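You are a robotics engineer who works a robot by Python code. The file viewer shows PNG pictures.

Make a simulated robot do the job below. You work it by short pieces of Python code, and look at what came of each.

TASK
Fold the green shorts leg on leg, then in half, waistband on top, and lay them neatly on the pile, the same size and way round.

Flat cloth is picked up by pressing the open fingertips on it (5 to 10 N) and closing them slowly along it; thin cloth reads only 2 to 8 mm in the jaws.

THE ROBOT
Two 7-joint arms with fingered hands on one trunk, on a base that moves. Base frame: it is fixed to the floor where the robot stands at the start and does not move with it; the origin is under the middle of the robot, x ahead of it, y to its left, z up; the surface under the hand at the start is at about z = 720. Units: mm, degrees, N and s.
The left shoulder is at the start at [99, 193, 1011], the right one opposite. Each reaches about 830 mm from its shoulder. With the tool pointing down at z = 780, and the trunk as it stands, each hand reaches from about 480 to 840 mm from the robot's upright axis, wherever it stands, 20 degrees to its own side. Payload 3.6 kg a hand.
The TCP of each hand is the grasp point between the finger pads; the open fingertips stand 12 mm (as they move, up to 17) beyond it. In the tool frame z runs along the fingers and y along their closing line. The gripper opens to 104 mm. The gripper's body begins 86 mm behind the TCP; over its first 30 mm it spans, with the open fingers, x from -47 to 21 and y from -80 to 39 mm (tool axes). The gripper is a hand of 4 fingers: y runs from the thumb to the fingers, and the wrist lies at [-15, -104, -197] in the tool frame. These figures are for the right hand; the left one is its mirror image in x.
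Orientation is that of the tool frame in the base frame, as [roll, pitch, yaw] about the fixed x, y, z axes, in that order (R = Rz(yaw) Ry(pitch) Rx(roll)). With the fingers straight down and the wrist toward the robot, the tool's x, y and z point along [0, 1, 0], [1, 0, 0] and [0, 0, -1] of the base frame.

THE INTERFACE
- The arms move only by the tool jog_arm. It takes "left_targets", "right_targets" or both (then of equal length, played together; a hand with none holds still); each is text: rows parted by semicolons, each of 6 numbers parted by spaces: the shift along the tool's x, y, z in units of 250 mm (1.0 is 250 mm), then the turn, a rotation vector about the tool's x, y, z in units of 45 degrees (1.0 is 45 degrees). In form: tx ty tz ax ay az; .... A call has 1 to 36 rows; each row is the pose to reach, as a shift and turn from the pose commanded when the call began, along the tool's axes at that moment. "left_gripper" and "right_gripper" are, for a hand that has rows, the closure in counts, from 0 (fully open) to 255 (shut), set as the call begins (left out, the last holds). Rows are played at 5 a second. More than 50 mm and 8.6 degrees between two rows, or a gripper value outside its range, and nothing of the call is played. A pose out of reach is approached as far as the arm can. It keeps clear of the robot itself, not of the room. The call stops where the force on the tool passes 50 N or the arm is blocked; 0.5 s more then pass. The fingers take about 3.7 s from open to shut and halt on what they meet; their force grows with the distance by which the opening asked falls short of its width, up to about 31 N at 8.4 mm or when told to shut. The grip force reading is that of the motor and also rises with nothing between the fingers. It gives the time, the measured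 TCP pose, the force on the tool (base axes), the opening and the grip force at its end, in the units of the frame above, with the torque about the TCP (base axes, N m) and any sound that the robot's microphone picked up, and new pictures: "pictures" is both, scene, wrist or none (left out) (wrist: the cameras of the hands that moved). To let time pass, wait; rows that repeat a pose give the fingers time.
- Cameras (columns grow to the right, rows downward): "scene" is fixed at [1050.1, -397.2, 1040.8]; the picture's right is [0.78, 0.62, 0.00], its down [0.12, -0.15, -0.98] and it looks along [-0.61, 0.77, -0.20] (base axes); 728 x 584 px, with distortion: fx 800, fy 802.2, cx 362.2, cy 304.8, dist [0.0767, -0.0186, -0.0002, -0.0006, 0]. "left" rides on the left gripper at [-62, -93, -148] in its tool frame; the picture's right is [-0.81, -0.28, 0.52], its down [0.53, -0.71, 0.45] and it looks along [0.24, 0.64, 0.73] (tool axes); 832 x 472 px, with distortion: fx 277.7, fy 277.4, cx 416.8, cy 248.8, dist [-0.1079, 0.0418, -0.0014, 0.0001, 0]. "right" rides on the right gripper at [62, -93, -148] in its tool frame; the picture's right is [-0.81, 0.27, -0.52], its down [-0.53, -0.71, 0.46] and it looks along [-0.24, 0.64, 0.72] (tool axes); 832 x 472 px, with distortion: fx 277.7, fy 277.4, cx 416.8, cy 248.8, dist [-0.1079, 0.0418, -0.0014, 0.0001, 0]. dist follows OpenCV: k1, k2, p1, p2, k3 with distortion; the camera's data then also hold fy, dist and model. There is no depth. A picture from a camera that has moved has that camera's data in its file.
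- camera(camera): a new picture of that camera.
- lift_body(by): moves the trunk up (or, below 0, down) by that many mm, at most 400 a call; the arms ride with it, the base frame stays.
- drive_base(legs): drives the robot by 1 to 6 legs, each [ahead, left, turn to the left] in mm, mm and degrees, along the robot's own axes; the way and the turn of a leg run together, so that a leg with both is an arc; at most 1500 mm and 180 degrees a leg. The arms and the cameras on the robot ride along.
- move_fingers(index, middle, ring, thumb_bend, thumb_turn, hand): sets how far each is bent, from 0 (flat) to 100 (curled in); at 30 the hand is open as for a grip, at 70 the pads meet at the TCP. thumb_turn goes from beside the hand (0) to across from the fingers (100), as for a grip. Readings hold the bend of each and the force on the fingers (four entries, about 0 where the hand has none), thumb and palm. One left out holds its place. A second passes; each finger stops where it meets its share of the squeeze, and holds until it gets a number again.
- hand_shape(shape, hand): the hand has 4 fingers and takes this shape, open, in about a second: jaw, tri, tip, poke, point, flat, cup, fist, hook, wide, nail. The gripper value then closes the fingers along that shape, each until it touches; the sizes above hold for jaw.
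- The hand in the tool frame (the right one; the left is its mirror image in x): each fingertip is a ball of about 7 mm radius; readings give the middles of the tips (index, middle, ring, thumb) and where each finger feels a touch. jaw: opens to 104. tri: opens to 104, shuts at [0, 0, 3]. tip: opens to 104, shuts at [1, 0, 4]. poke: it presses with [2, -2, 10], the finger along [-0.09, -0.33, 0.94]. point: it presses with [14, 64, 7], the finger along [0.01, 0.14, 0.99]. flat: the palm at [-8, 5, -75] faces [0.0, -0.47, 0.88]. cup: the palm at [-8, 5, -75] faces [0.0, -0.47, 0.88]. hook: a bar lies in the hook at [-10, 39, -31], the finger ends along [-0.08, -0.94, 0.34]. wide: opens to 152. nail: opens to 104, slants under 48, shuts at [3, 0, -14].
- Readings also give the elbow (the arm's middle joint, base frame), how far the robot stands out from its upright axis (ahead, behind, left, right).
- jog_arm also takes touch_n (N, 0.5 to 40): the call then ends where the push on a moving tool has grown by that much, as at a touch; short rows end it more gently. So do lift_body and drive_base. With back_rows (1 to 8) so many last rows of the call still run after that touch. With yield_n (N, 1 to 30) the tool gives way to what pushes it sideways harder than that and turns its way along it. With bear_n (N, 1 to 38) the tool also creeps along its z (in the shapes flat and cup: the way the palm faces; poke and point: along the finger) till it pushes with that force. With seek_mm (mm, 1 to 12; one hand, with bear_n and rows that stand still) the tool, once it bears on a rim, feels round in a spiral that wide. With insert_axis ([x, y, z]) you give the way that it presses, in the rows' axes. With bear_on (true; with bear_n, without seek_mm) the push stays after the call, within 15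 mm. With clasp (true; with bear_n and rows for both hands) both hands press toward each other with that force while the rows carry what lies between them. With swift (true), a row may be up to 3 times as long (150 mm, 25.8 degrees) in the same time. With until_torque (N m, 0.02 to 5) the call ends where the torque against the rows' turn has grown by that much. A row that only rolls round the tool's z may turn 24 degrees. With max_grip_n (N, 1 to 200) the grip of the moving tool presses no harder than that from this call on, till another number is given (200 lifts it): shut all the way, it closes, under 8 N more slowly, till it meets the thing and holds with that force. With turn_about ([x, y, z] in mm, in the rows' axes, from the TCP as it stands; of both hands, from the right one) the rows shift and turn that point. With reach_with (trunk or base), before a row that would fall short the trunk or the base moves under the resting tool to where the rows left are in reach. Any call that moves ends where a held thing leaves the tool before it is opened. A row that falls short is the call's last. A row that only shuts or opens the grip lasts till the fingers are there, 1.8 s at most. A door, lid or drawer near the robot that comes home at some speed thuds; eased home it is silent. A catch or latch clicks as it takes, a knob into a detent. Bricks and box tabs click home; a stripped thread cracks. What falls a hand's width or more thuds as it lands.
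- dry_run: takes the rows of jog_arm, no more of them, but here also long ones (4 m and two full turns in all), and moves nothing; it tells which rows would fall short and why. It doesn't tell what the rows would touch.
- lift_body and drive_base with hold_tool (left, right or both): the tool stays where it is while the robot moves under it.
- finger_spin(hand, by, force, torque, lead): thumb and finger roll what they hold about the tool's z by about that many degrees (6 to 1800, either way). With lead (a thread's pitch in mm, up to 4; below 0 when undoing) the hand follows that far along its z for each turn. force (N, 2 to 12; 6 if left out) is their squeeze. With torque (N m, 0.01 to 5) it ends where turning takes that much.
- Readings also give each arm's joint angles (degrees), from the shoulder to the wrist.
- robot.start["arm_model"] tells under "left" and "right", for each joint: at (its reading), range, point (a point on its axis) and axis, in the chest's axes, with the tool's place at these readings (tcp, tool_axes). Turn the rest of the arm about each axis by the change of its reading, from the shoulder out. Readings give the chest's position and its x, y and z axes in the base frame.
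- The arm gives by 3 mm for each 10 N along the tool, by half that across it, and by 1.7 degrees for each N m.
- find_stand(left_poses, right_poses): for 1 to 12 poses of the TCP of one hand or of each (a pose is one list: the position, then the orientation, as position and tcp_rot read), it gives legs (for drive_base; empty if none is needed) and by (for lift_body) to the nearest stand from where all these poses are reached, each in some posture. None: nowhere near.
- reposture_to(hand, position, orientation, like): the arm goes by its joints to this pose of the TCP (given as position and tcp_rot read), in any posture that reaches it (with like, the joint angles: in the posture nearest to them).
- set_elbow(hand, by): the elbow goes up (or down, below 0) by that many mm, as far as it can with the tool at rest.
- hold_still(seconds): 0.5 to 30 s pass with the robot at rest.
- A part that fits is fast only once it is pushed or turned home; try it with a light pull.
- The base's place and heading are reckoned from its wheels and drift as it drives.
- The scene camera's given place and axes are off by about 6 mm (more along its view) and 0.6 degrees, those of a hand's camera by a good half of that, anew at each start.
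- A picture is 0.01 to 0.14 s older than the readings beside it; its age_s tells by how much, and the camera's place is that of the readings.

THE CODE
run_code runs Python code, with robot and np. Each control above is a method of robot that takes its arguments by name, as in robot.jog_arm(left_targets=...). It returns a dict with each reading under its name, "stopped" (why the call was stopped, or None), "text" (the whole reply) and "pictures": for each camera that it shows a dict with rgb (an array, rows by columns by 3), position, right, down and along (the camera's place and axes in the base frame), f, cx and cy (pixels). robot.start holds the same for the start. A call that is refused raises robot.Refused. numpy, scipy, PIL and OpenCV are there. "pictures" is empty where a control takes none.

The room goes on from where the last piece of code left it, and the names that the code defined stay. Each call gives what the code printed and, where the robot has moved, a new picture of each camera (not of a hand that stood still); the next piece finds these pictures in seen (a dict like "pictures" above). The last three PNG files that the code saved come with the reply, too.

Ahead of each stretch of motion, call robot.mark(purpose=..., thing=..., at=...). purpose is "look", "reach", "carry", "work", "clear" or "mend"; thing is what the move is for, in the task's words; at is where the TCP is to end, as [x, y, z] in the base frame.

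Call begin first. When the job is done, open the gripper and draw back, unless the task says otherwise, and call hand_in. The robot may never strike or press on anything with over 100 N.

Request:
begin()

```text
The code runs in /workdir/runs/start0.
t: 0.0
left_position: [408.0, 310.4, 945.0]
left_tcp_rot: [179.9, 0.0, 90.0]
left_contact_force: [0.0, 0.0, 0.0]
left_torque: [0.0, 0.0, 0.0]
left_finger_gap: 103.7
left_gripper_force: 0.1
left_shape: jaw
left_bend: [30.0, 30.0, 30.0, 30.0, 97.0]
left_finger forces: [0.1, 0.0, 0.0, 0.0, 0.0, 0.1]
left_fingertips: [[-5.8, 58.4, 2.6], [12.2, 58.9, 3.9], [26.9, 59.7, 1.0], [-0.1, -59.6, 2.1]]
left_joint angles: [65.7, 74.2, 12.5, 136.6, 81.5, -103.6, 42.6]
left_elbow: [161.0, 495.0, 955.0]
right_position: [508.0, -2.8, 1021.4]
right_tcp_rot: [-180.0, -0.1, 90.0]
right_contact_force: [0.0, 0.0, 0.0]
right_torque: [0.0, 0.0, 0.0]
right_finger_gap: 103.7
right_gripper_force: 0.2
right_shape: jaw
right_bend: [30.0, 30.0, 30.0, 30.0, 97.0]
right_finger forces: [0.1, 0.0, 0.0, 0.0, 0.1, 0.1]
right_fingertips: [[6.2, 58.0, 3.5], [-10.8, 59.2, 3.4], [-28.1, 59.1, -0.4], [0.4, -59.0, 1.9]]
right_joint angles: [152.4, 24.2, -79.2, 106.0, -98.9, 98.5, -99.8]
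right_elbow: [365.0, -294.0, 1141.0]
trunk travel left (down, up): [-238.0, 298.0]
robot x, y, heading: [1.9, 4.4, 0.1]
stands out: [580.0, 290.0, 570.0, 360.0]
chest position: [82.8, -0.0, 1023.1]
chest axes: [[0.7949, 0.0, -0.6068], [0.0, 1.0, 0.0], [0.6068, 0.0, 0.7949]]
at 0 s; pictures: scene, right, left
```

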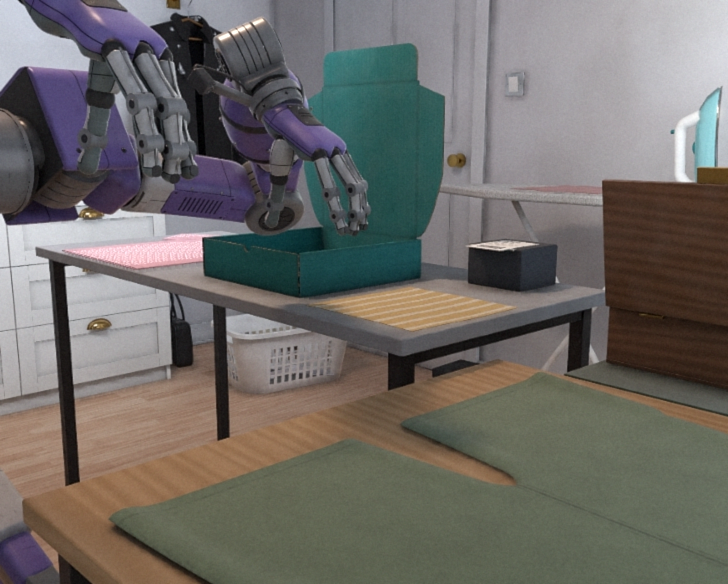

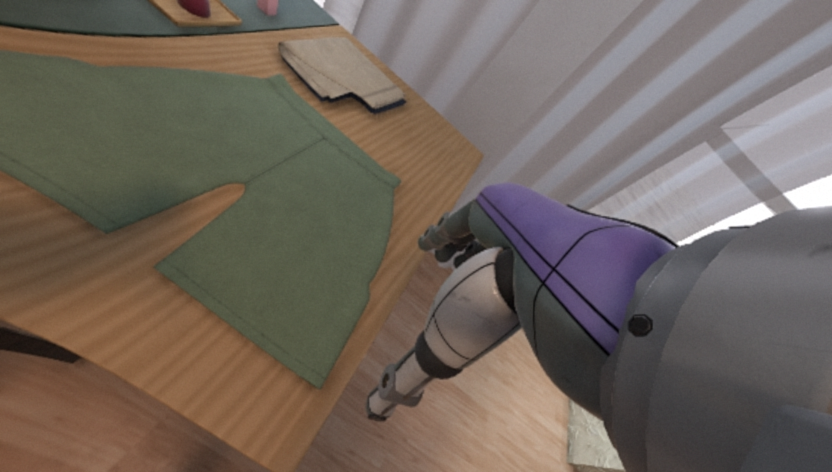

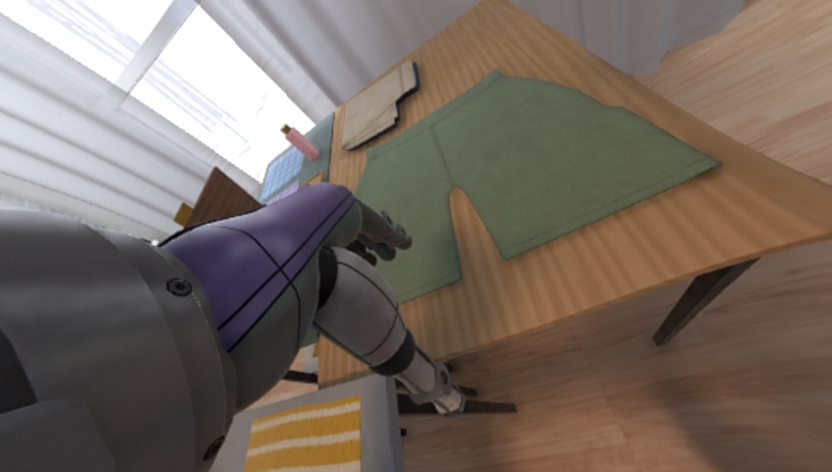

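```python
import numpy as np, cv2
from PIL import Image
S=robot.start
print(S.keys())
for k,p in S['pictures'].items():
    print(k,{a:(b if a!='rgb' else b.shape) for a,b in p.items()})
print(S['arm_model'])
print(S['text'])
```

```text
dict_keys(['stopped', 'text', 't', 'left_position', 'left_tcp_rot', 'left_contact_force', 'left_torque', 'left_finger_gap', 'left_gripper_force', 'left_shape', 'left_bend', 'left_finger forces', 'left_fingertips', 'left_joint angles', 'left_elbow', 'right_position', 'right_tcp_rot', 'right_contact_force', 'right_torque', 'right_finger_gap', 'right_gripper_force', 'right_shape', 'right_bend', 'right_finger forces', 'right_fingertips', 'right_joint angles', 'right_elbow', 'trunk travel left (down, up)', 'robot x, y, heading', 'stands out', 'chest position', 'chest axes', 'pictures', 'arm_model'])
scene {'position': array([1050.1, -397.2, 1040.8]), 'right': array([0.7808, 0.6248, 0.    ]), 'down': array([ 0.122 , -0.1525, -0.9807]), 'along': array([-0.6128,  0.7657, -0.1953]), 'f': 800.0, 'cx': 362.2, 'cy': 304.8, 'fy': 802.2, 'dist': array([ 0.0767, -0.0186, -0.0002, -0.0006,  0.    ]), 'model': 'radial', 'age_s': 0.026, 'rgb': (584, 728, 3)}
right {'position': array([ 415.3,   59.1, 1169.3]), 'right': array([ 0.2748, -0.8118,  0.5154]), 'down': array([-0.7144, -0.5311, -0.4557]), 'along': array([ 0.6436, -0.2429, -0.7258]), 'f': 277.7, 'cx': 416.8, 'cy': 248.8, 'fy': 277.4, 'dist': array([-1.079e-01,  4.180e-02, -1.400e-03,  1.000e-04,  0.000e+00]), 'model': 'radial', 'age_s': 0.039, 'rgb': (472, 832, 3)}
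left {'position': array([ 315.1,  248.3, 1091.8]), 'right': array([-0.2754, -0.8101, -0.5175]), 'down': array([-0.713 ,  0.5332, -0.4554]), 'along': array([ 0.6448,  0.2436, -0.7245]), 'f': 277.7, 'cx': 416.8, 'cy': 248.8, 'fy': 277.4, 'dist': array([-1.079e-01,  4.180e-02, -1.400e-03,  1.000e-04,  0.000e+00]), 'model': 'radial', 'age_s': 0.048, 'rgb': (472, 832, 3)}
{'left': {'at': [65.67, 74.19, 12.52, 136.57, 81.55, -103.59, 42.62], 'range': [[-66.0, 170.0], [-23.0, 147.0], [-147.0, 147.0], [2.0, 144.0], [-164.0, 164.0], [-115.0, 115.0], [-172.0, 172.0]], 'point': [[20.0, 124.6, 0.0], [20.0, 192.6, 0.0], [43.2, 282.7, -10.5], [103.6, 494.5, -6.6], [109.9, 454.4, 81.2], [103.2, 325.5, 228.4], [156.2, 325.5, 213.7]], 'axis': [[0.0, -1.0, 0.0], [0.412, 0.0, 0.9112], [-0.2482, -0.9622, 0.1122], [0.9452, -0.2659, -0.1895], [0.0344, 0.6581, -0.7521], [-0.1822, -0.7358, -0.6522], [-0.9632, 0.0004, 0.2687]], 'slides': [False, False, False, False, False, False, False], 'tcp': [306.0, 310.5, 135.2], 'tool_axes': [[0.0004, 1.0, 0.0], [0.7943, -0.0003, 0.6075], [0.6075, -0.0002, -0.7943]]}, 'right': {'at': [152.4, 24.18, -79.16, 106.0, -98.94, 98.51, -99.79], 'range': [[-66.0, 170.0], [-23.0, 147.0], [-147.0, 147.0], [2.0, 144.0], [-164.0, 164.0], [-115.0, 115.0], [-172.0, 172.0]], 'point': [[20.0, -124.6, 0.0], [20.0, -192.6, 0.0], [59.6, -230.9, 75.7], [152.4, -294.3, 265.2], [155.4, -208.8, 310.2], [136.3, -18.0, 350.0], [189.3, -17.9, 335.2]], 'axis': [[0.0, -1.0, 0.0], [0.8862, 0.0, -0.4632], [0.4226, -0.4096, 0.8085], [-0.9061, -0.1715, 0.3867], [-0.0975, 0.9742, 0.2036], [-0.2658, 0.1716, -0.9486], [0.963, 0.0008, -0.2697]], 'slides': [False, False, False, False, False, False, False], 'tcp': [339.0, -2.8, 256.7], 'tool_axes': [[-0.0003, 1.0, 0.0018], [0.7949, -0.0008, 0.6068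], [0.6068, 0.0016, -0.7949]]}}
t: 0.0
left_position: [408.0, 310.4, 945.0]
left_tcp_rot: [179.9, 0.0, 90.0]
left_contact_force: [0.0, 0.0, 0.0]
left_torque: [0.0, 0.0, 0.0]
left_finger_gap: 103.7
left_gripper_force: 0.1
left_shape: jaw
left_bend: [30.0, 30.0, 30.0, 30.0, 97.0]
left_finger forces: [0.1, 0.0, 0.0, 0.0, 0.0, 0.1]
left_fingertips: [[-5.8, 58.4, 2.6], [12.2, 58.9, 3.9], [26.9, 59.7, 1.0], [-0.1, -59.6, 2.1]]
left_joint angles: [65.7, 74.2, 12.5, 136.6, 81.5, -103.6, 42.6]
left_elbow: [161.0, 495.0, 955.0]
right_position: [508.0, -2.8, 1021.4]
right_tcp_rot: [-180.0, -0.1, 90.0]
right_contact_force: [0.0, 0.0, 0.0]
right_torque: [0.0, 0.0, 0.0]
right_finger_gap: 103.7
right_gripper_force: 0.2
right_shape: jaw
right_bend: [30.0, 30.0, 30.0, 30.0, 97.0]
right_finger forces: [0.1, 0.0, 0.0, 0.0, 0.1, 0.1]
right_fingertips: [[6.2, 58.0, 3.5], [-10.8, 59.2, 3.4], [-28.1, 59.1, -0.4], [0.4, -59.0, 1.9]]
right_joint angles: [152.4, 24.2, -79.2, 106.0, -98.9, 98.5, -99.8]
right_elbow: [365.0, -294.0, 1141.0]
trunk travel left (down, up): [-238.0, 298.0]
robot x, y, heading: [1.9, 4.4, 0.1]
stands out: [580.0, 290.0, 570.0, 360.0]
chest position: [82.8, -0.0, 1023.1]
chest axes: [[0.7949, 0.0, -0.6068], [0.0, 1.0, 0.0], [0.6068, 0.0, 0.7949]]
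at 0 s; pictures: none, as the robot has not moved
```

```python
def proj(p,P):
    P=np.asarray(P,float); d=P-p['position']
    x=d@p['right']; y=d@p['down']; z=d@p['along']
    z=np.where(z>1,z,np.nan)
    a=x/z;b=y/z;r2=a*a+b*b
    k1,k2,p1,p2,k3=p['dist']
    f=1+k1*r2+k2*r2**2+k3*r2**3
    aa=a*f+2*p1*a*b+p2*(r2+2*a*a); bb=b*f+p1*(r2+2*b*b)+2*p2*a*b
    return np.stack([p['f']*aa+p['cx'],p['fy']*bb+p['cy']],-1)
def ray(p,u,v):
    K=np.array([[p['f'],0,p['cx']],[0,p['fy'],p['cy']],[0,0,1]])
    n=cv2.undistortPointsIter(np.array([[[u,v]]],float),K,np.array(p['dist']),None,None,(3,100,1e-9))[0,0]
    d=n[0]*p['right']+n[1]*p['down']+p['along']; return d/np.linalg.norm(d)
def hit(p,u,v,z=720):
    d=ray(p,u,v); return p['position']+d*(z-p['position'][2])/d[2]
def tri(obs):
    A=np.zeros((3,3));b=np.zeros(3)
    for p,u,v in obs:
        d=ray(p,u,v);M=np.eye(3)-np.outer(d,d);A+=M;b+=M@p['position']
    X=np.linalg.solve(A,b)
    return X,[np.linalg.norm(np.cross(X-p['position'],ray(p,u,v))) for p,u,v in obs]
def ortho(p,z=720,xr=(300,1200),yr=(-750,450),s=1.0,grid=100):
    # picture up = +x, left = +y
    xs=np.arange(xr[1],xr[0],-1/s); ys=np.arange(yr[1],yr[0],-1/s)
    X,Y=np.meshgrid(xs,ys,indexing='ij')
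    uv=np.nan_to_num(proj(p,np.stack([X,Y,np.full_like(X,z)],-1)),nan=-10).astype(np.float32)
    im=cv2.remap(p['rgb'],uv[...,0],uv[...,1],cv2.INTER_CUBIC)
    if grid:
        ov=im.copy()
        for x in range(int(np.ceil(xr[0]/grid))*grid,xr[1],grid):
            r=int(round((xr[1]-x)*s));cv2.line(ov,(0,r),(im.shape[1],r),(255,255,255),1);cv2.putText(im,str(x),(2,r-2),0,0.45,(255,255,0),1);cv2.putText(ov,str(x),(2,r-2),0,0.45,(255,255,0),1)
        for y in range(int(np.ceil(yr[0]/grid))*grid,yr[1],grid):
            c=int(round((yr[1]-y)*s));cv2.line(ov,(c,0),(c,im.shape[0]),(255,255,255),1);cv2.putText(im,str(y),(c+2,12),0,0.45,(255,255,0),1);cv2.putText(ov,str(y),(c+2,12),0,0.45,(255,255,0),1)
        im=cv2.addWeighted(im,0.7,ov,0.3,0)
    return im
def save(n,im): Image.fromarray(im).save(n)
P0=S['pictures']
for k in P0: save(f'o_{k}.png',ortho(P0[k]))
```

```text
at 0 s; pictures: o_scene.png, o_right.png, o_left.png
```

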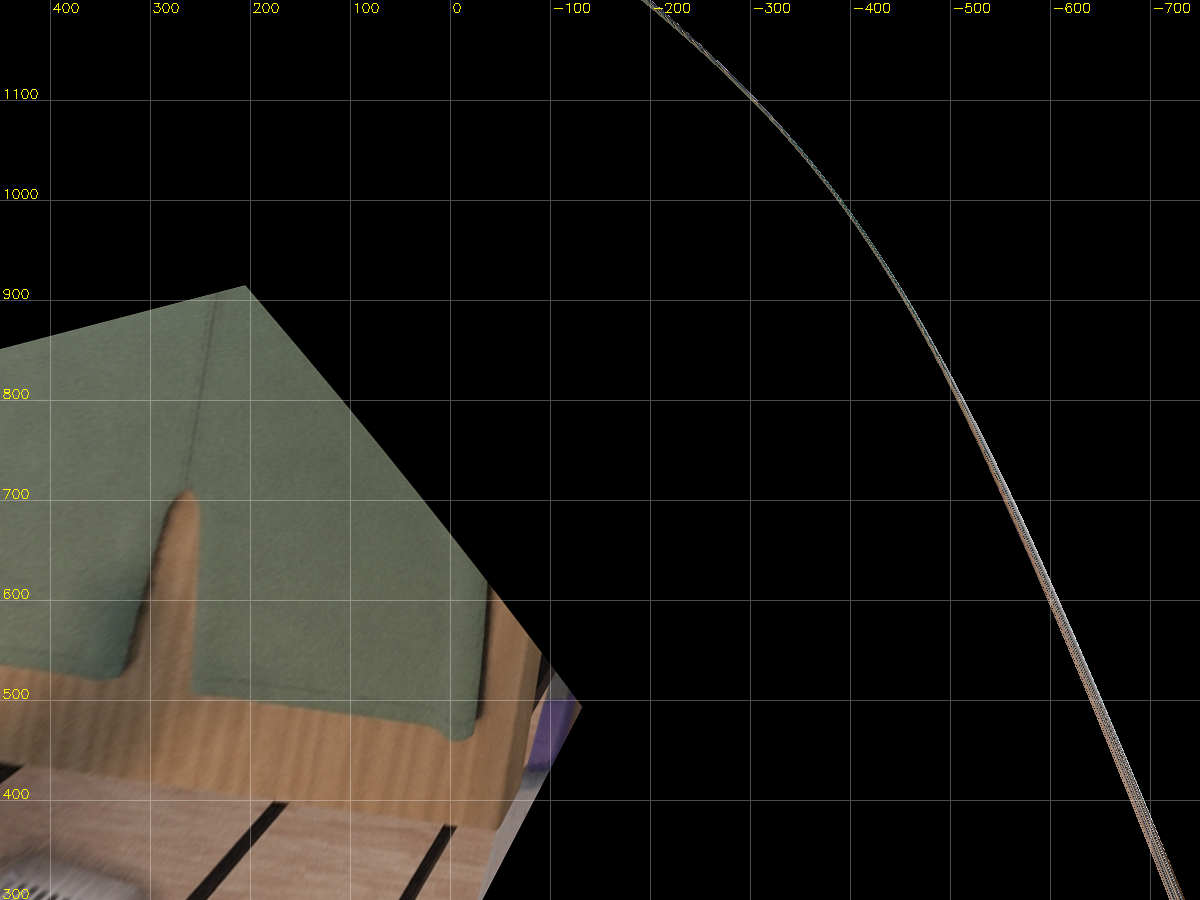

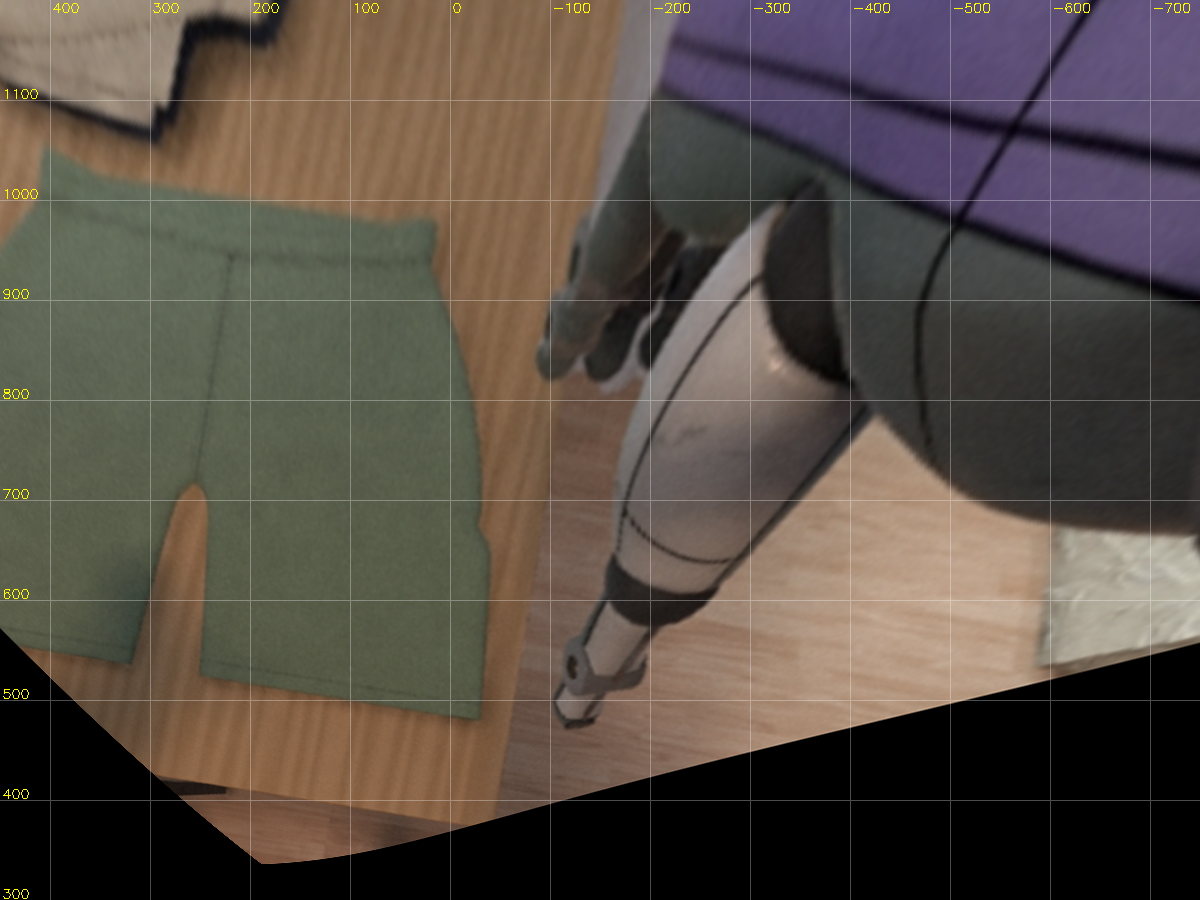

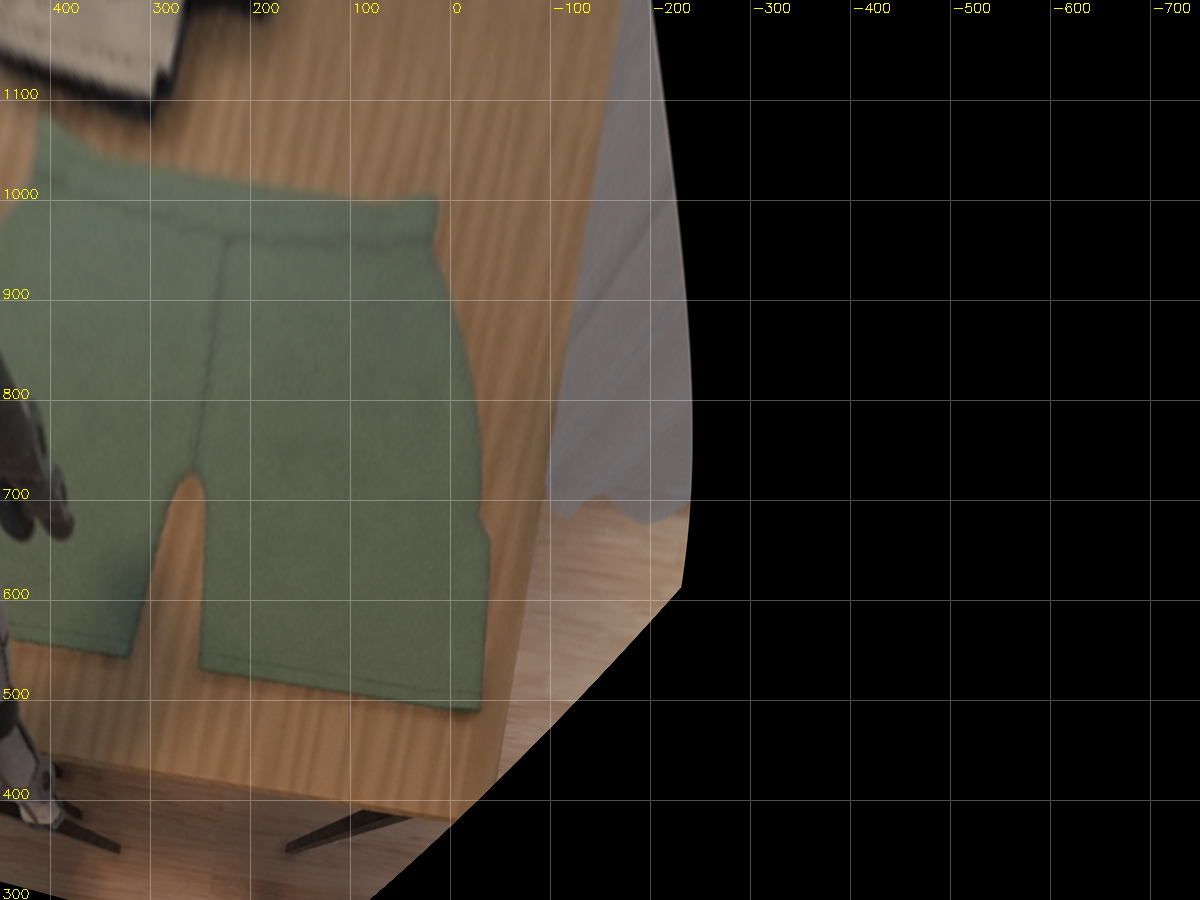

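```python
save('a.png',np.hstack([ortho(P0[k],z=722,xr=(300,1700),yr=(-250,950),s=0.7) for k in ('left','right')]))
def crop(p,x0,y0,x1,y1,s=5): return cv2.resize(p['rgb'][y0:y1,x0:x1],None,fx=s,fy=s,interpolation=cv2.INTER_CUBIC)
save('b.png',crop(P0['right'],260,20,430,130,7))
save('c.png',crop(P0['left'],320,45,450,175,7))
```

```text
at 0 s; pictures: a.png, b.png, c.png
```

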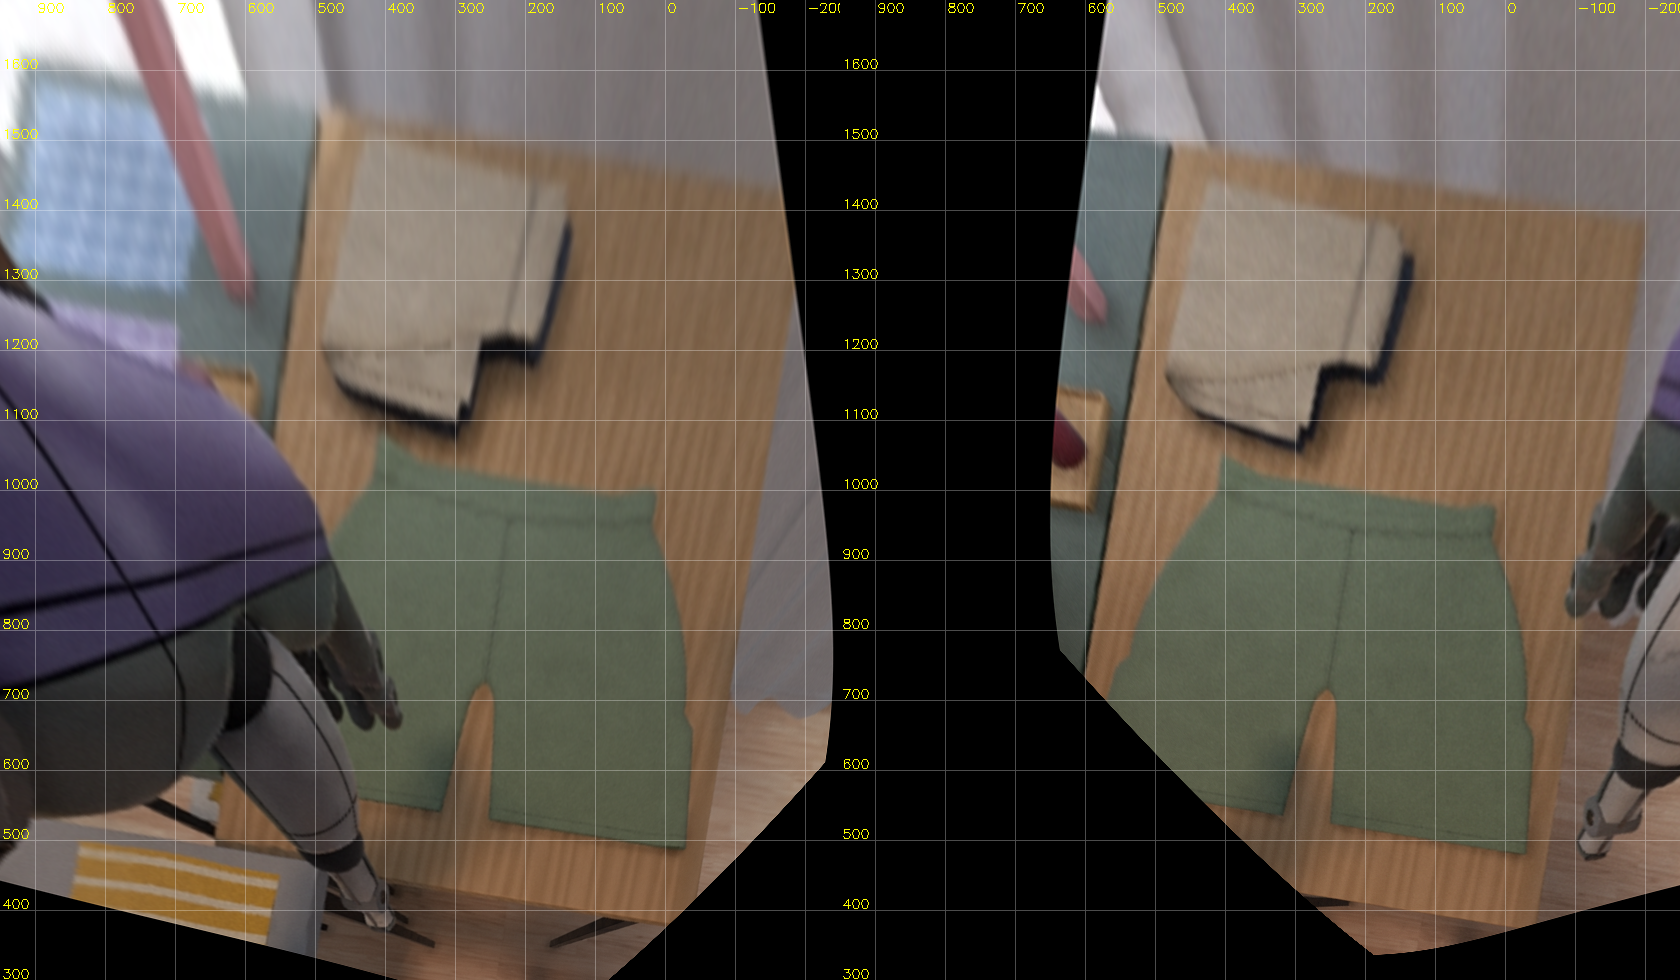

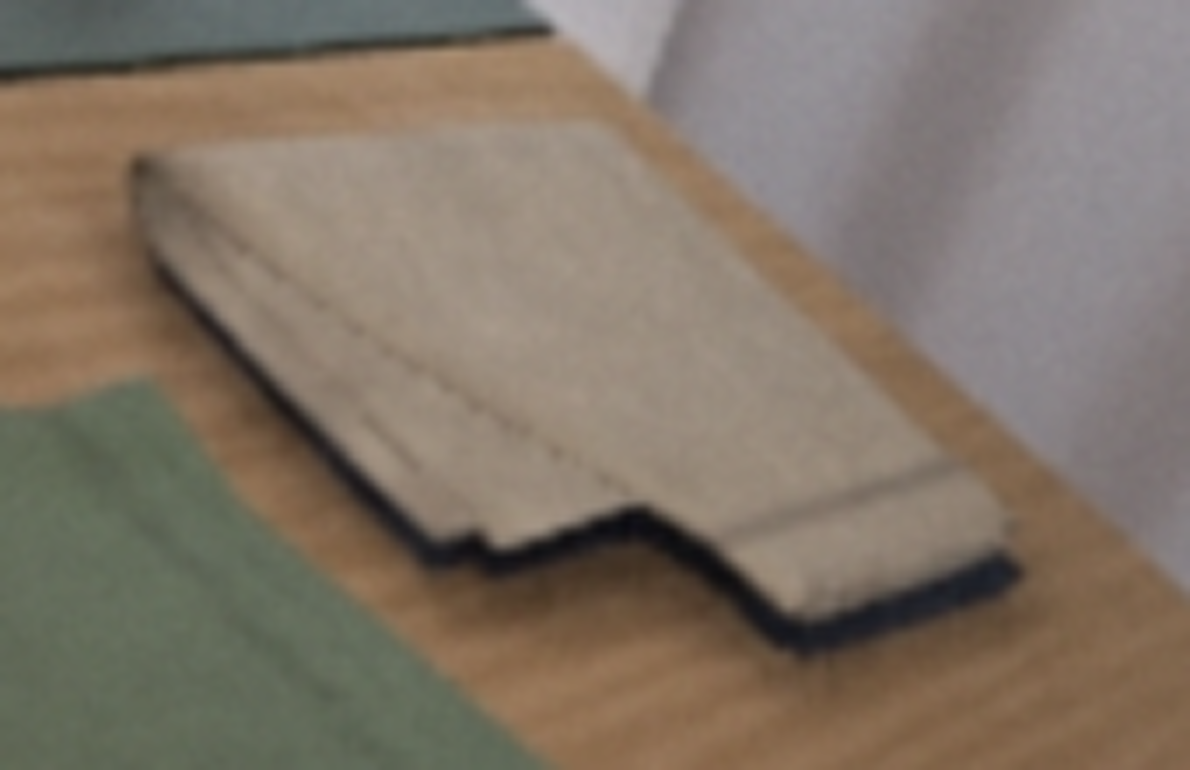

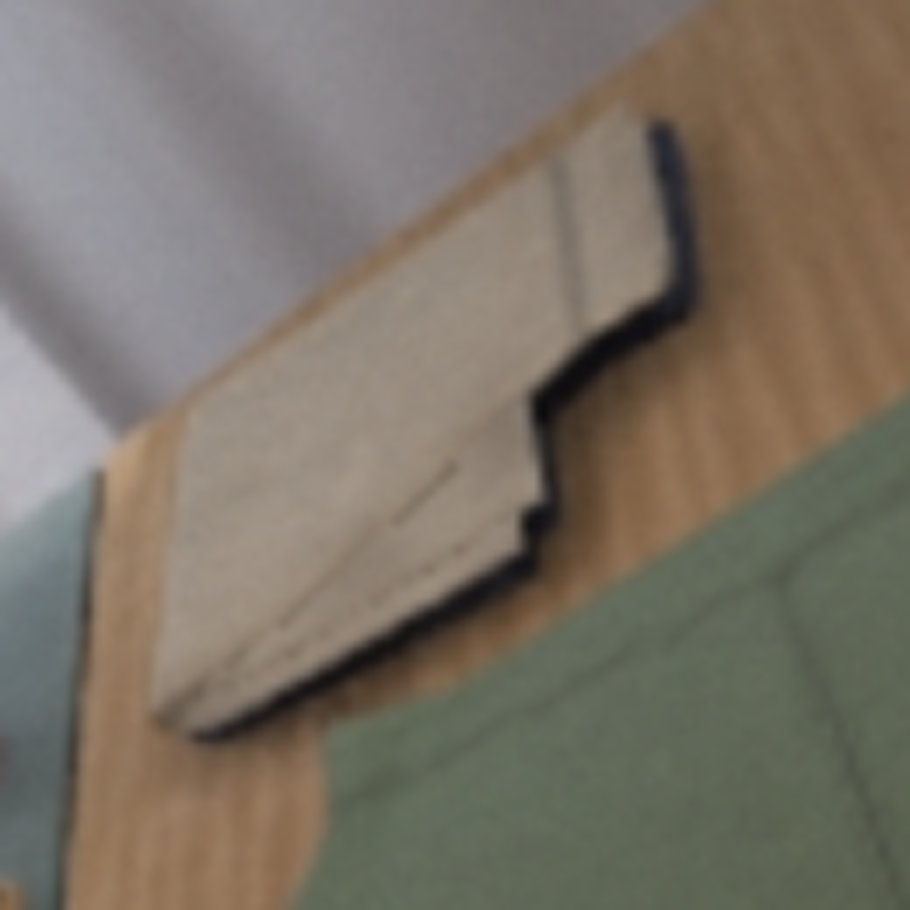

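```python
save('a.png',np.hstack([ortho(P0[k],z=0,xr=(-800,2200),yr=(-1800,1200),s=0.27,grid=200) for k in ('left','right')]))
save('b.png',crop(P0['scene'],0,0,728,584,2))
save('c.png',crop(P0['right'],0,0,832,472,2))
```

```text
at 0 s; pictures: a.png, b.png, c.png
```

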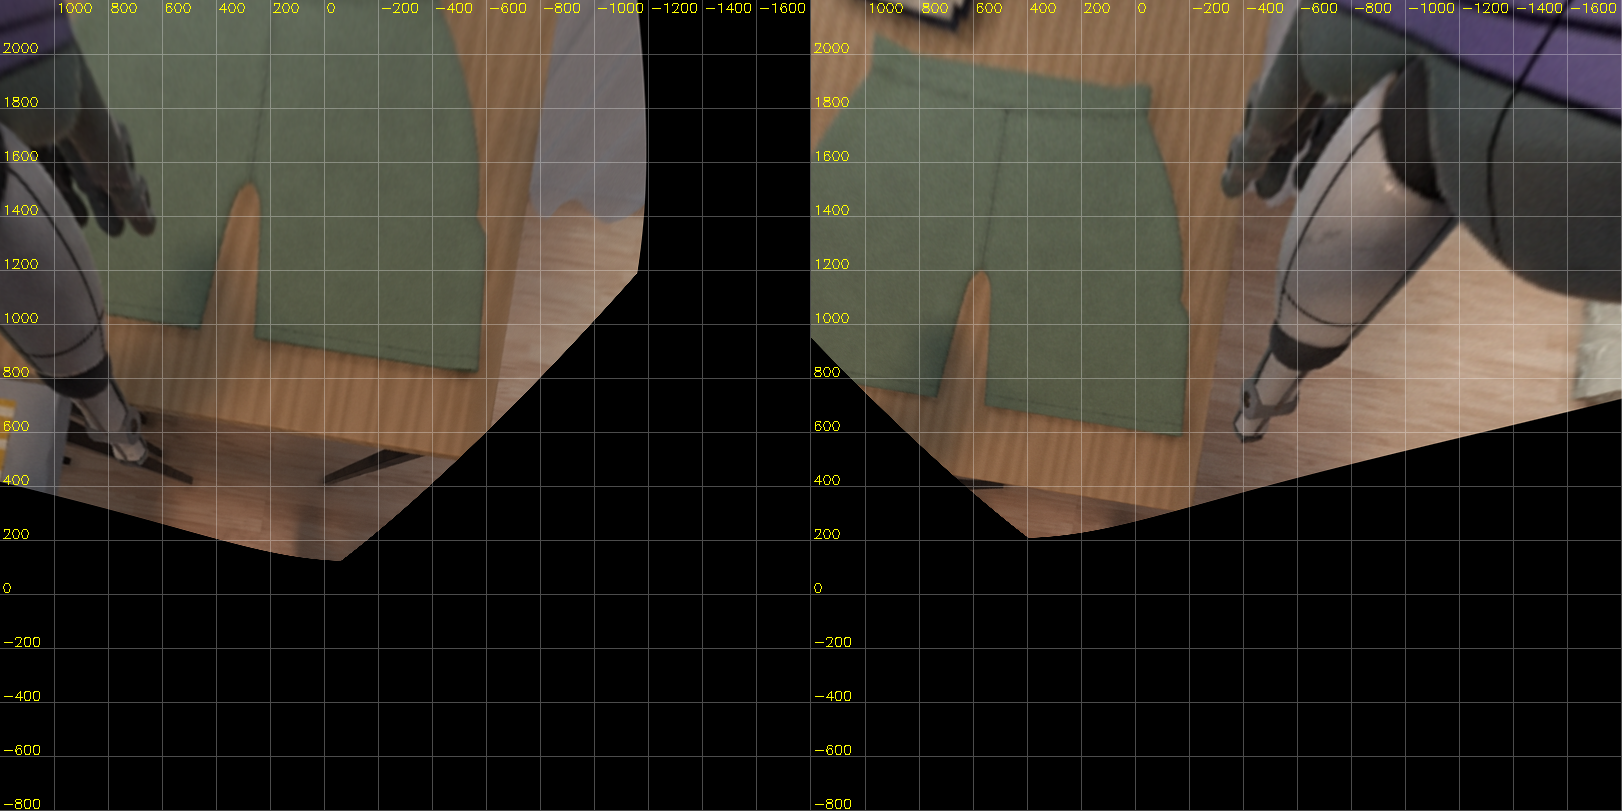

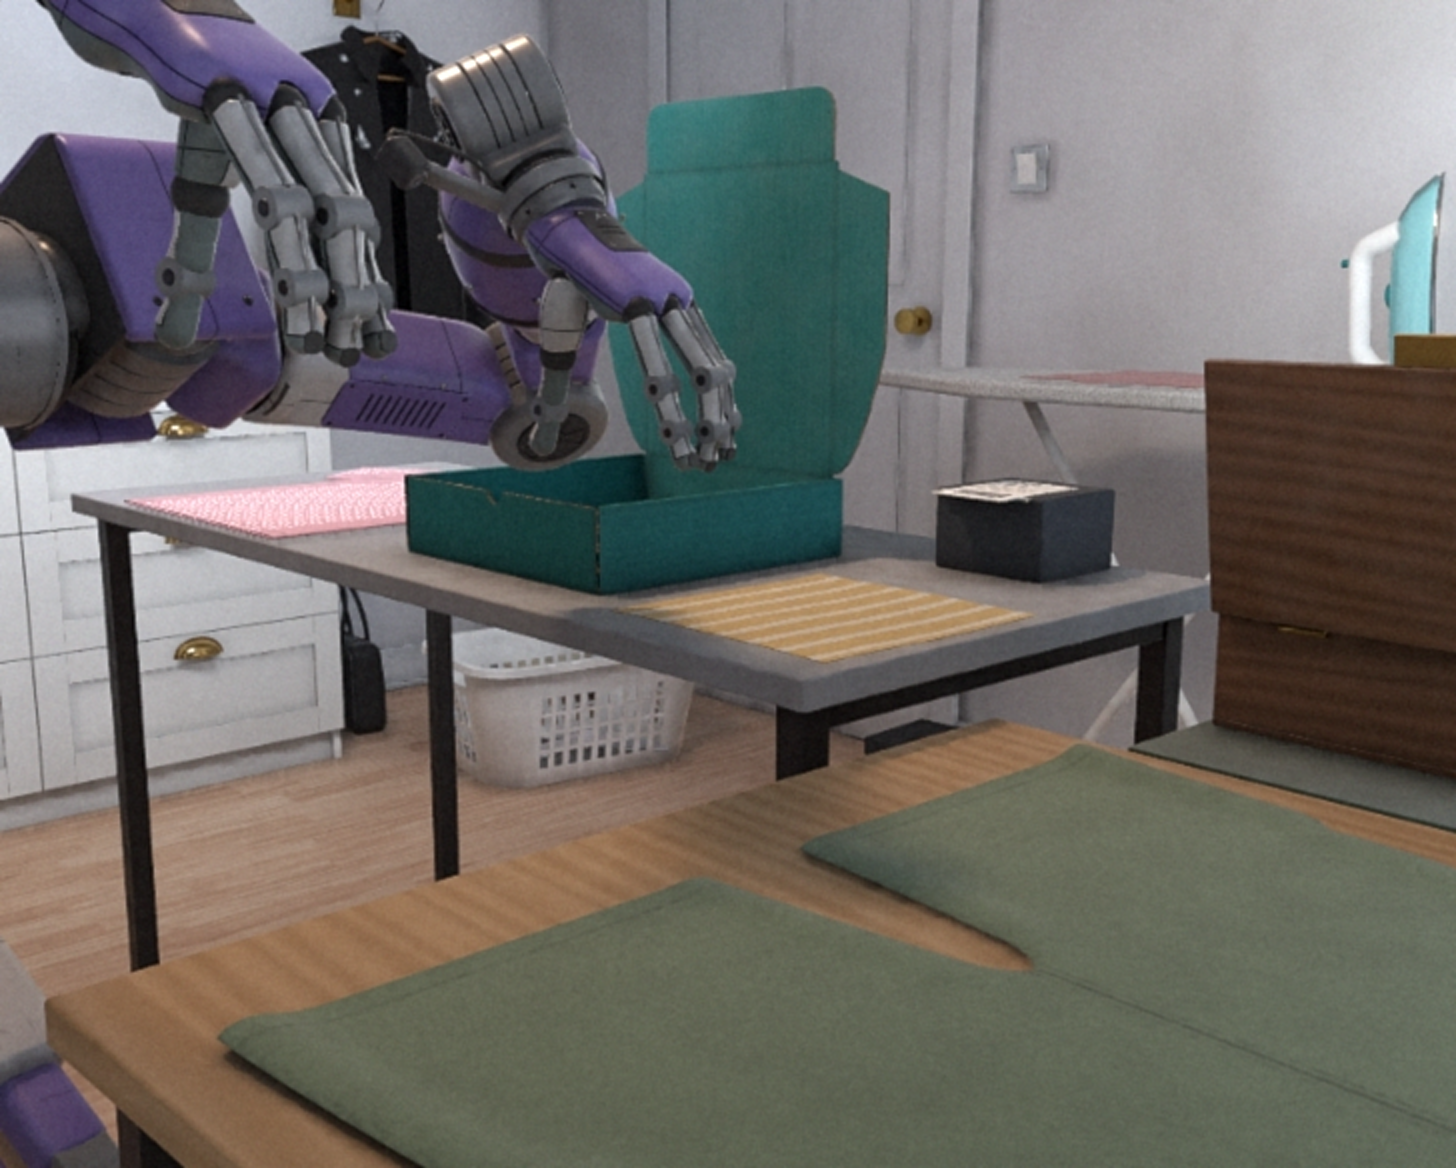

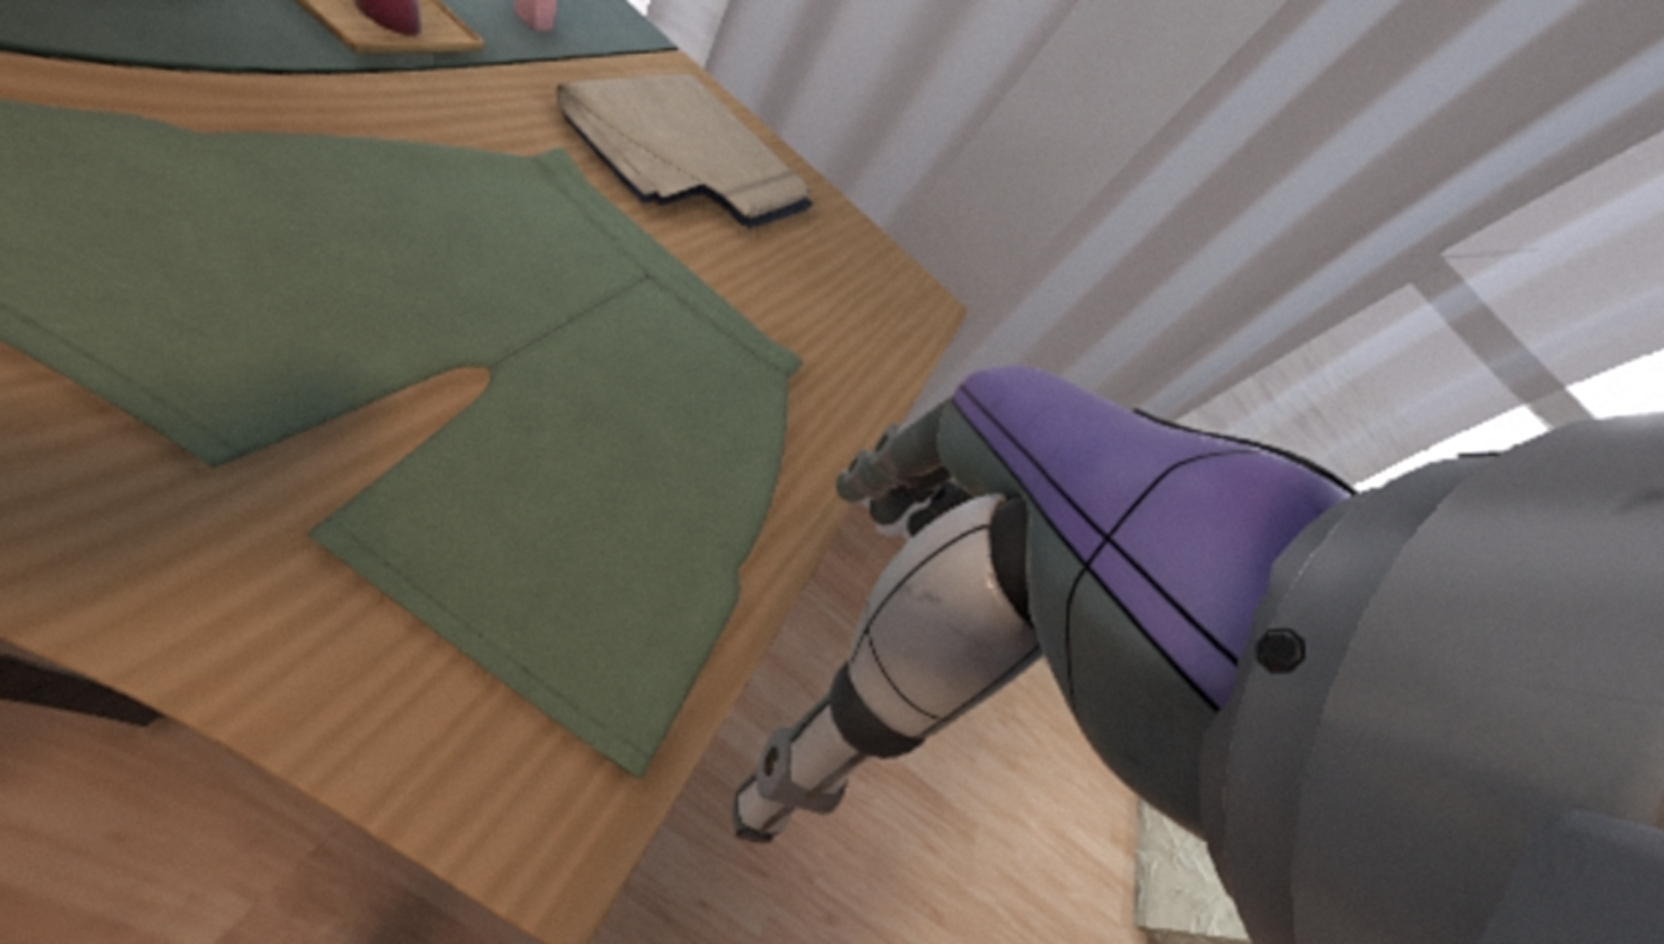

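```python
save('b.png',crop(P0['left'],0,0,832,472,2))
th=np.radians(-8.4)
eu=np.array([np.cos(th),np.sin(th),0]); ev=np.array([-np.sin(th),np.cos(th),0]); ez=np.array([0,0,1.])
def W(u,v,z): return u*eu+v*ev+z*ez
def UV(P): P=np.asarray(P,float); return np.array([P@eu,P@ev,P[2]])
yaw=90+81.6
def pose(u,v,z,r=180,p=0,y=yaw): return [float(round(a,1)) for a in W(u,v,z)]+[r,p,y]
for L,R in [([pose(530,90,735)],[pose(930,190,735)]),([pose(530,630,735)],[pose(930,530,735)]),([pose(530,90,735),pose(530,630,735)],[pose(930,190,735),pose(930,530,735)]),
           ([pose(530,90,735),pose(530,400,735)],[pose(930,190,735),pose(930,400,735)])]:
    try:
        r=robot.find_stand(left_poses=L,right_poses=R); print(r['text'])
    except Exception as e: print('ERR',e)
```

```text
legs: [[675.0, -225.0, 0.0], [0.0, 0.0, 15.0]]
by: 100.0
legs: [[750.0, -150.0, 0.0], [0.0, 0.0, 60.0]]
by: 0.0
legs: [[900.0, -150.0, 0.0], [0.0, 0.0, 60.0]]
by: 100.0
legs: [[750.0, -225.0, 0.0], [0.0, 0.0, 30.0]]
by: 0.0
at 0 s; pictures: scene, b.png
```

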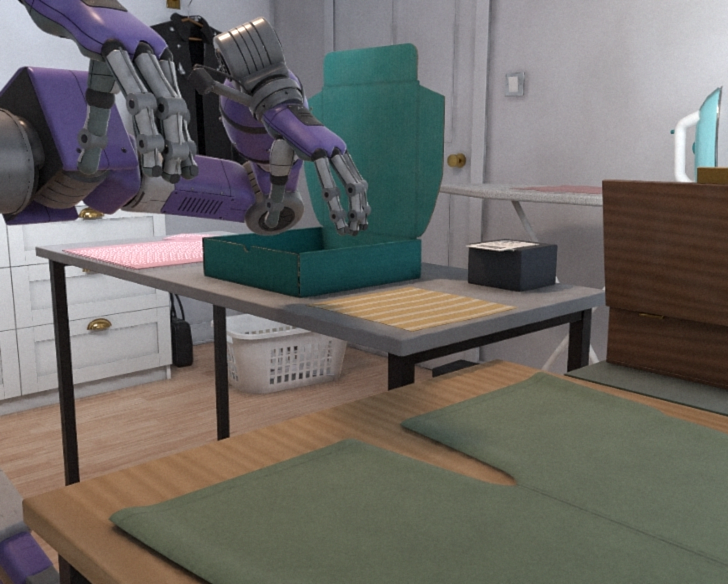

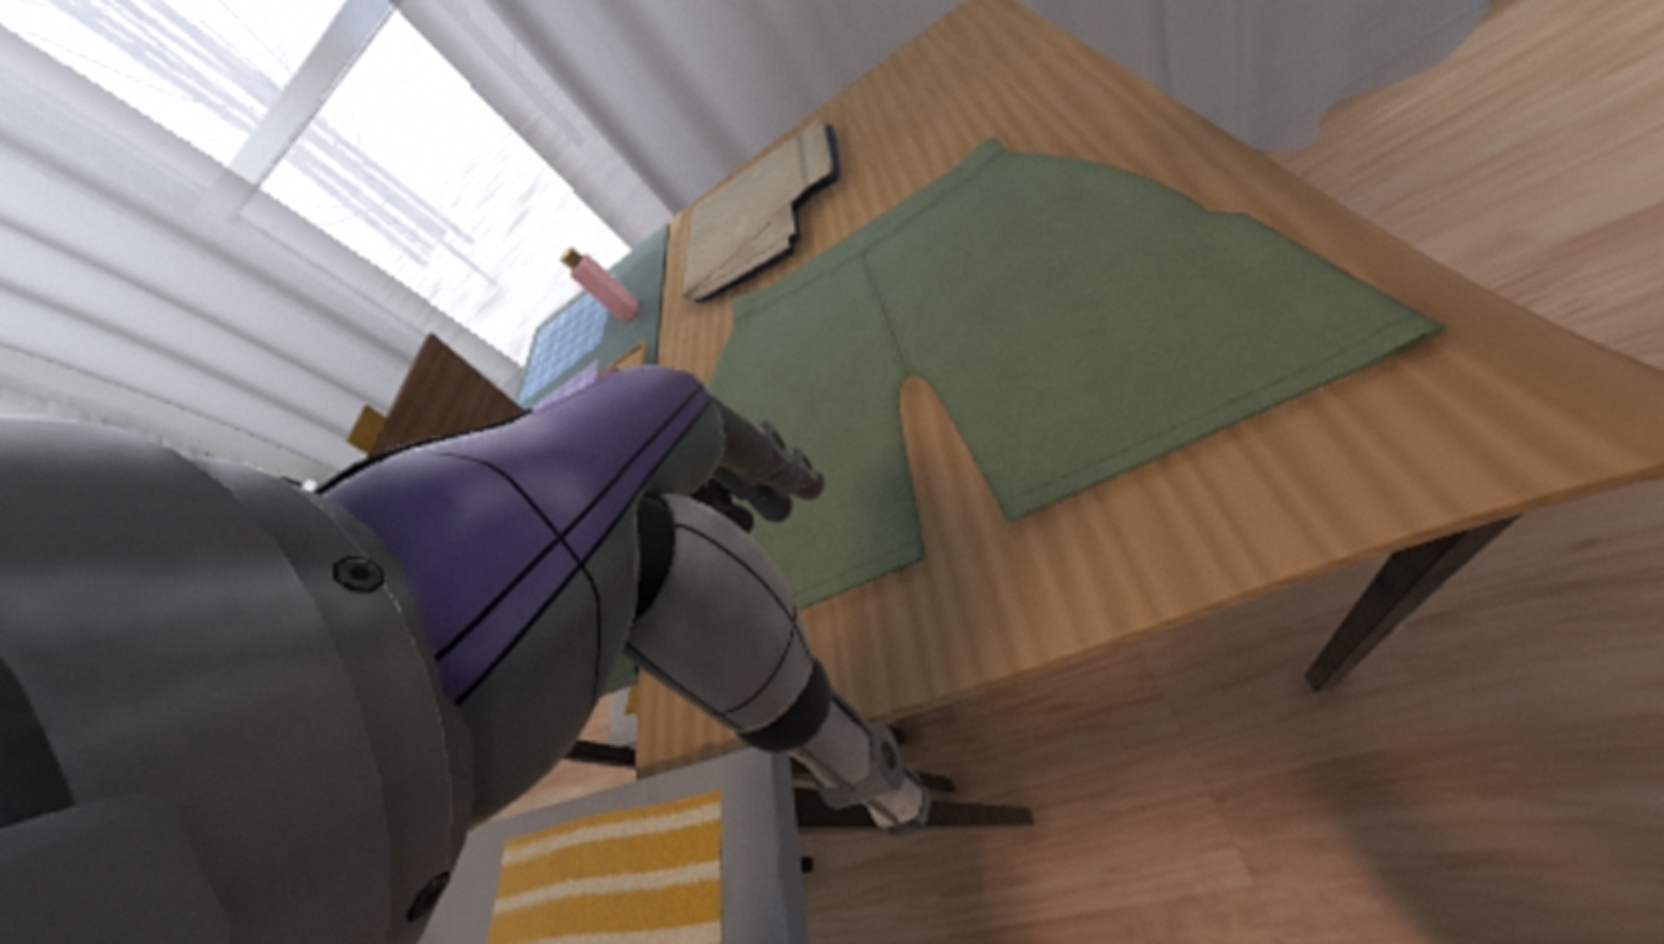

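```python
from scipy.spatial.transform import Rotation as Rot
from scipy.optimize import least_squares
AM=S['arm_model']
def rodr(a,t):
    K=np.array([[0,-a[2],a[1]],[a[2],0,-a[0]],[-a[1],a[0],0]]);return np.eye(3)+np.sin(t)*K+(1-np.cos(t))*K@K
_M={h:(np.array(AM[h]['at']),np.array(AM[h]['point']),np.array([np.array(a)/np.linalg.norm(a) for a in AM[h]['axis']]),np.array(AM[h]['tcp']),np.array(AM[h]['tool_axes']).T,np.array(AM[h]['range'])) for h in AM}
def fk(h,q,full=False):
    at,pt,ax,tcp,TA,rg=_M[h]
    R=np.eye(3);t=np.zeros(3);pts=[];axs=[]
    for i in range(7):
        pts.append(R@pt[i]+t);axs.append(R@ax[i])
        Ri=rodr(ax[i],np.radians(q[i]-at[i]));ti=pt[i]-Ri@pt[i]
        t=R@ti+t;R=R@Ri
    if full: return R@tcp+t,R@TA,np.array(pts),np.array(axs)
    return R@tcp+t,R@TA
def Rz(d): return Rot.from_euler('z',d,degrees=True).as_matrix()
def rpy(r): return Rot.from_euler('xyz',r,degrees=True).as_matrix()
CH0=(np.array(S['chest position']),np.array(S['chest axes']).T)
def ik(h,p,R,q0,ch=CH0,margin=3,it=80):
    pc=ch[1].T@(p-ch[0]);Rc=ch[1].T@R;rg=_M[h][5];lo=rg[:,0]+margin;hi=rg[:,1]-margin
    q=np.clip(np.array(q0,float),lo,hi)
    for k in range(it):
        a,B,pts,axs=fk(h,q,True)
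        e=np.r_[pc-a,200*Rot.from_matrix(Rc@B.T).as_rotvec()]
        if np.linalg.norm(e)<0.3:break
        J=np.vstack([np.cross(axs,a-pts).T,200*axs.T])
        w=np.ones(7)
        for _ in range(3):
            Jw=J*w;dq=w*np.degrees(Jw.T@np.linalg.solve(Jw@Jw.T+100*np.eye(6),e))
            bad=((q<=lo+1e-6)&(dq<0))|((q>=hi-1e-6)&(dq>0))
            if not bad.any():break
            w[bad]=0
        dq*=min(1,15/max(1e-9,np.abs(dq).max()));q=np.clip(q+dq,lo,hi)
    a,B,pts,axs=fk(h,q,True)
    e=np.r_[pc-a,200*Rot.from_matrix(Rc@B.T).as_rotvec()]
    return q,np.linalg.norm(e),ch[0]+ch[1]@pts[3]
for h in ('left','right'):
    a,B=fk(h,S[h+'_joint angles']);print(CH0[0]+CH0[1]@a,(CH0[1]@B).round(2))
def tool(yaw=0,tilt=0,roll=0):
    # yaw: heading of tool y from base +x; tilt>0: fingers point ahead (along tool y)
    return Rz(yaw)@Rot.from_euler('y',-tilt,degrees=True).as_matrix()@Rot.from_euler('x',roll,degrees=True).as_matrix()@np.array([[0,1,0],[1,0,0],[0,0,-1.]])
for yw in (0,-45,-90,45):
  for tl in (0,-20,20):
    print('yaw',yw,'tilt',tl)
    for y in (400,300,200,100,0,-100):
        row=''
        for x in range(250,951,50):
            best=min((ik('left',np.array([x,y,735.]),tool(yw,tl),q0)[1] for q0 in ([65,74,12,100,81,-90,42],[130,30,-70,90,100,-90,99])))
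            row+='#' if best<1 else '.'
        print('  ',y,row)
```

```text
[408.11584158 310.5913085  944.98085304] [[ 0.  1.  0.]
 [ 1. -0.  0.]
 [ 0.  0. -1.]]
[ 508.01650718   -2.98112528 1021.18029537] [[ 0.  1. -0.]
 [ 1. -0.  0.]
 [ 0. -0. -1.]]
yaw 0 tilt 0
   400 .##########....
   300 ....#######....
   200 ....########...
   100 ....#######....
   0 ...########....
   -100 ##########.....
yaw 0 tilt -20
   400 #########......
   300 ..########.....
   200 ...#######.....
   100 ...#######.....
   0 ..########.....
   -100 #########......
yaw 0 tilt 20
   400 ############...
   300 ....########...
   200 .....########..
   100 .....#######...
   0 ...#########...
   -100 ..#########....
yaw -45 tilt 0
   400 #########......
   300 ..########.....
   200 ...########....
   100 ....#######....
   0 ...########....
   -100 .#########.....
yaw -45 tilt -20
   400 #########......
   300 ..#######......
   200 ...#######.....
   100 ...#######.....
   0 ..#######......
   -100 #########......
yaw -45 tilt 20
   400 #########......
   300 ##########.....
   200 ...########....
   100 ....#######....
   0 ....#######....
   -100 ...########....
yaw -90 tilt 0
   400 #######........
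   300 ########.......
   200 .########......
   100 ..#######......
   0 ..#######......
   -100 #########......
yaw -90 tilt -20
   400 ########.......
   300 .########......
   200 ..#######......
   100 ..#######......
   0 .########......
   -100 ########.......
yaw -90 tilt 20
   400 ######.........
   300 ########.......
   200 ########.......
   100 .########......
   0 ..#######......
   -100 .########......
yaw 45 tilt 0
   400 ...########....
   300 ....#######....
   200 ....#######....
   100 ...########....
   0 ...#######.....
   -100 ..######.......
yaw 45 tilt -20
   400 .########......
   300 ...#######.....
   200 ...#######.....
   100 ...#######.....
   0 .########......
   -100 .#######.......
yaw 45 tilt 20
   400 ....########...
   300 ....########...
   200 ....########...
   100 ....#######....
   0 ....######.....
   -100 ......##.......
at 0 s; pictures: none, as the robot has not moved
```

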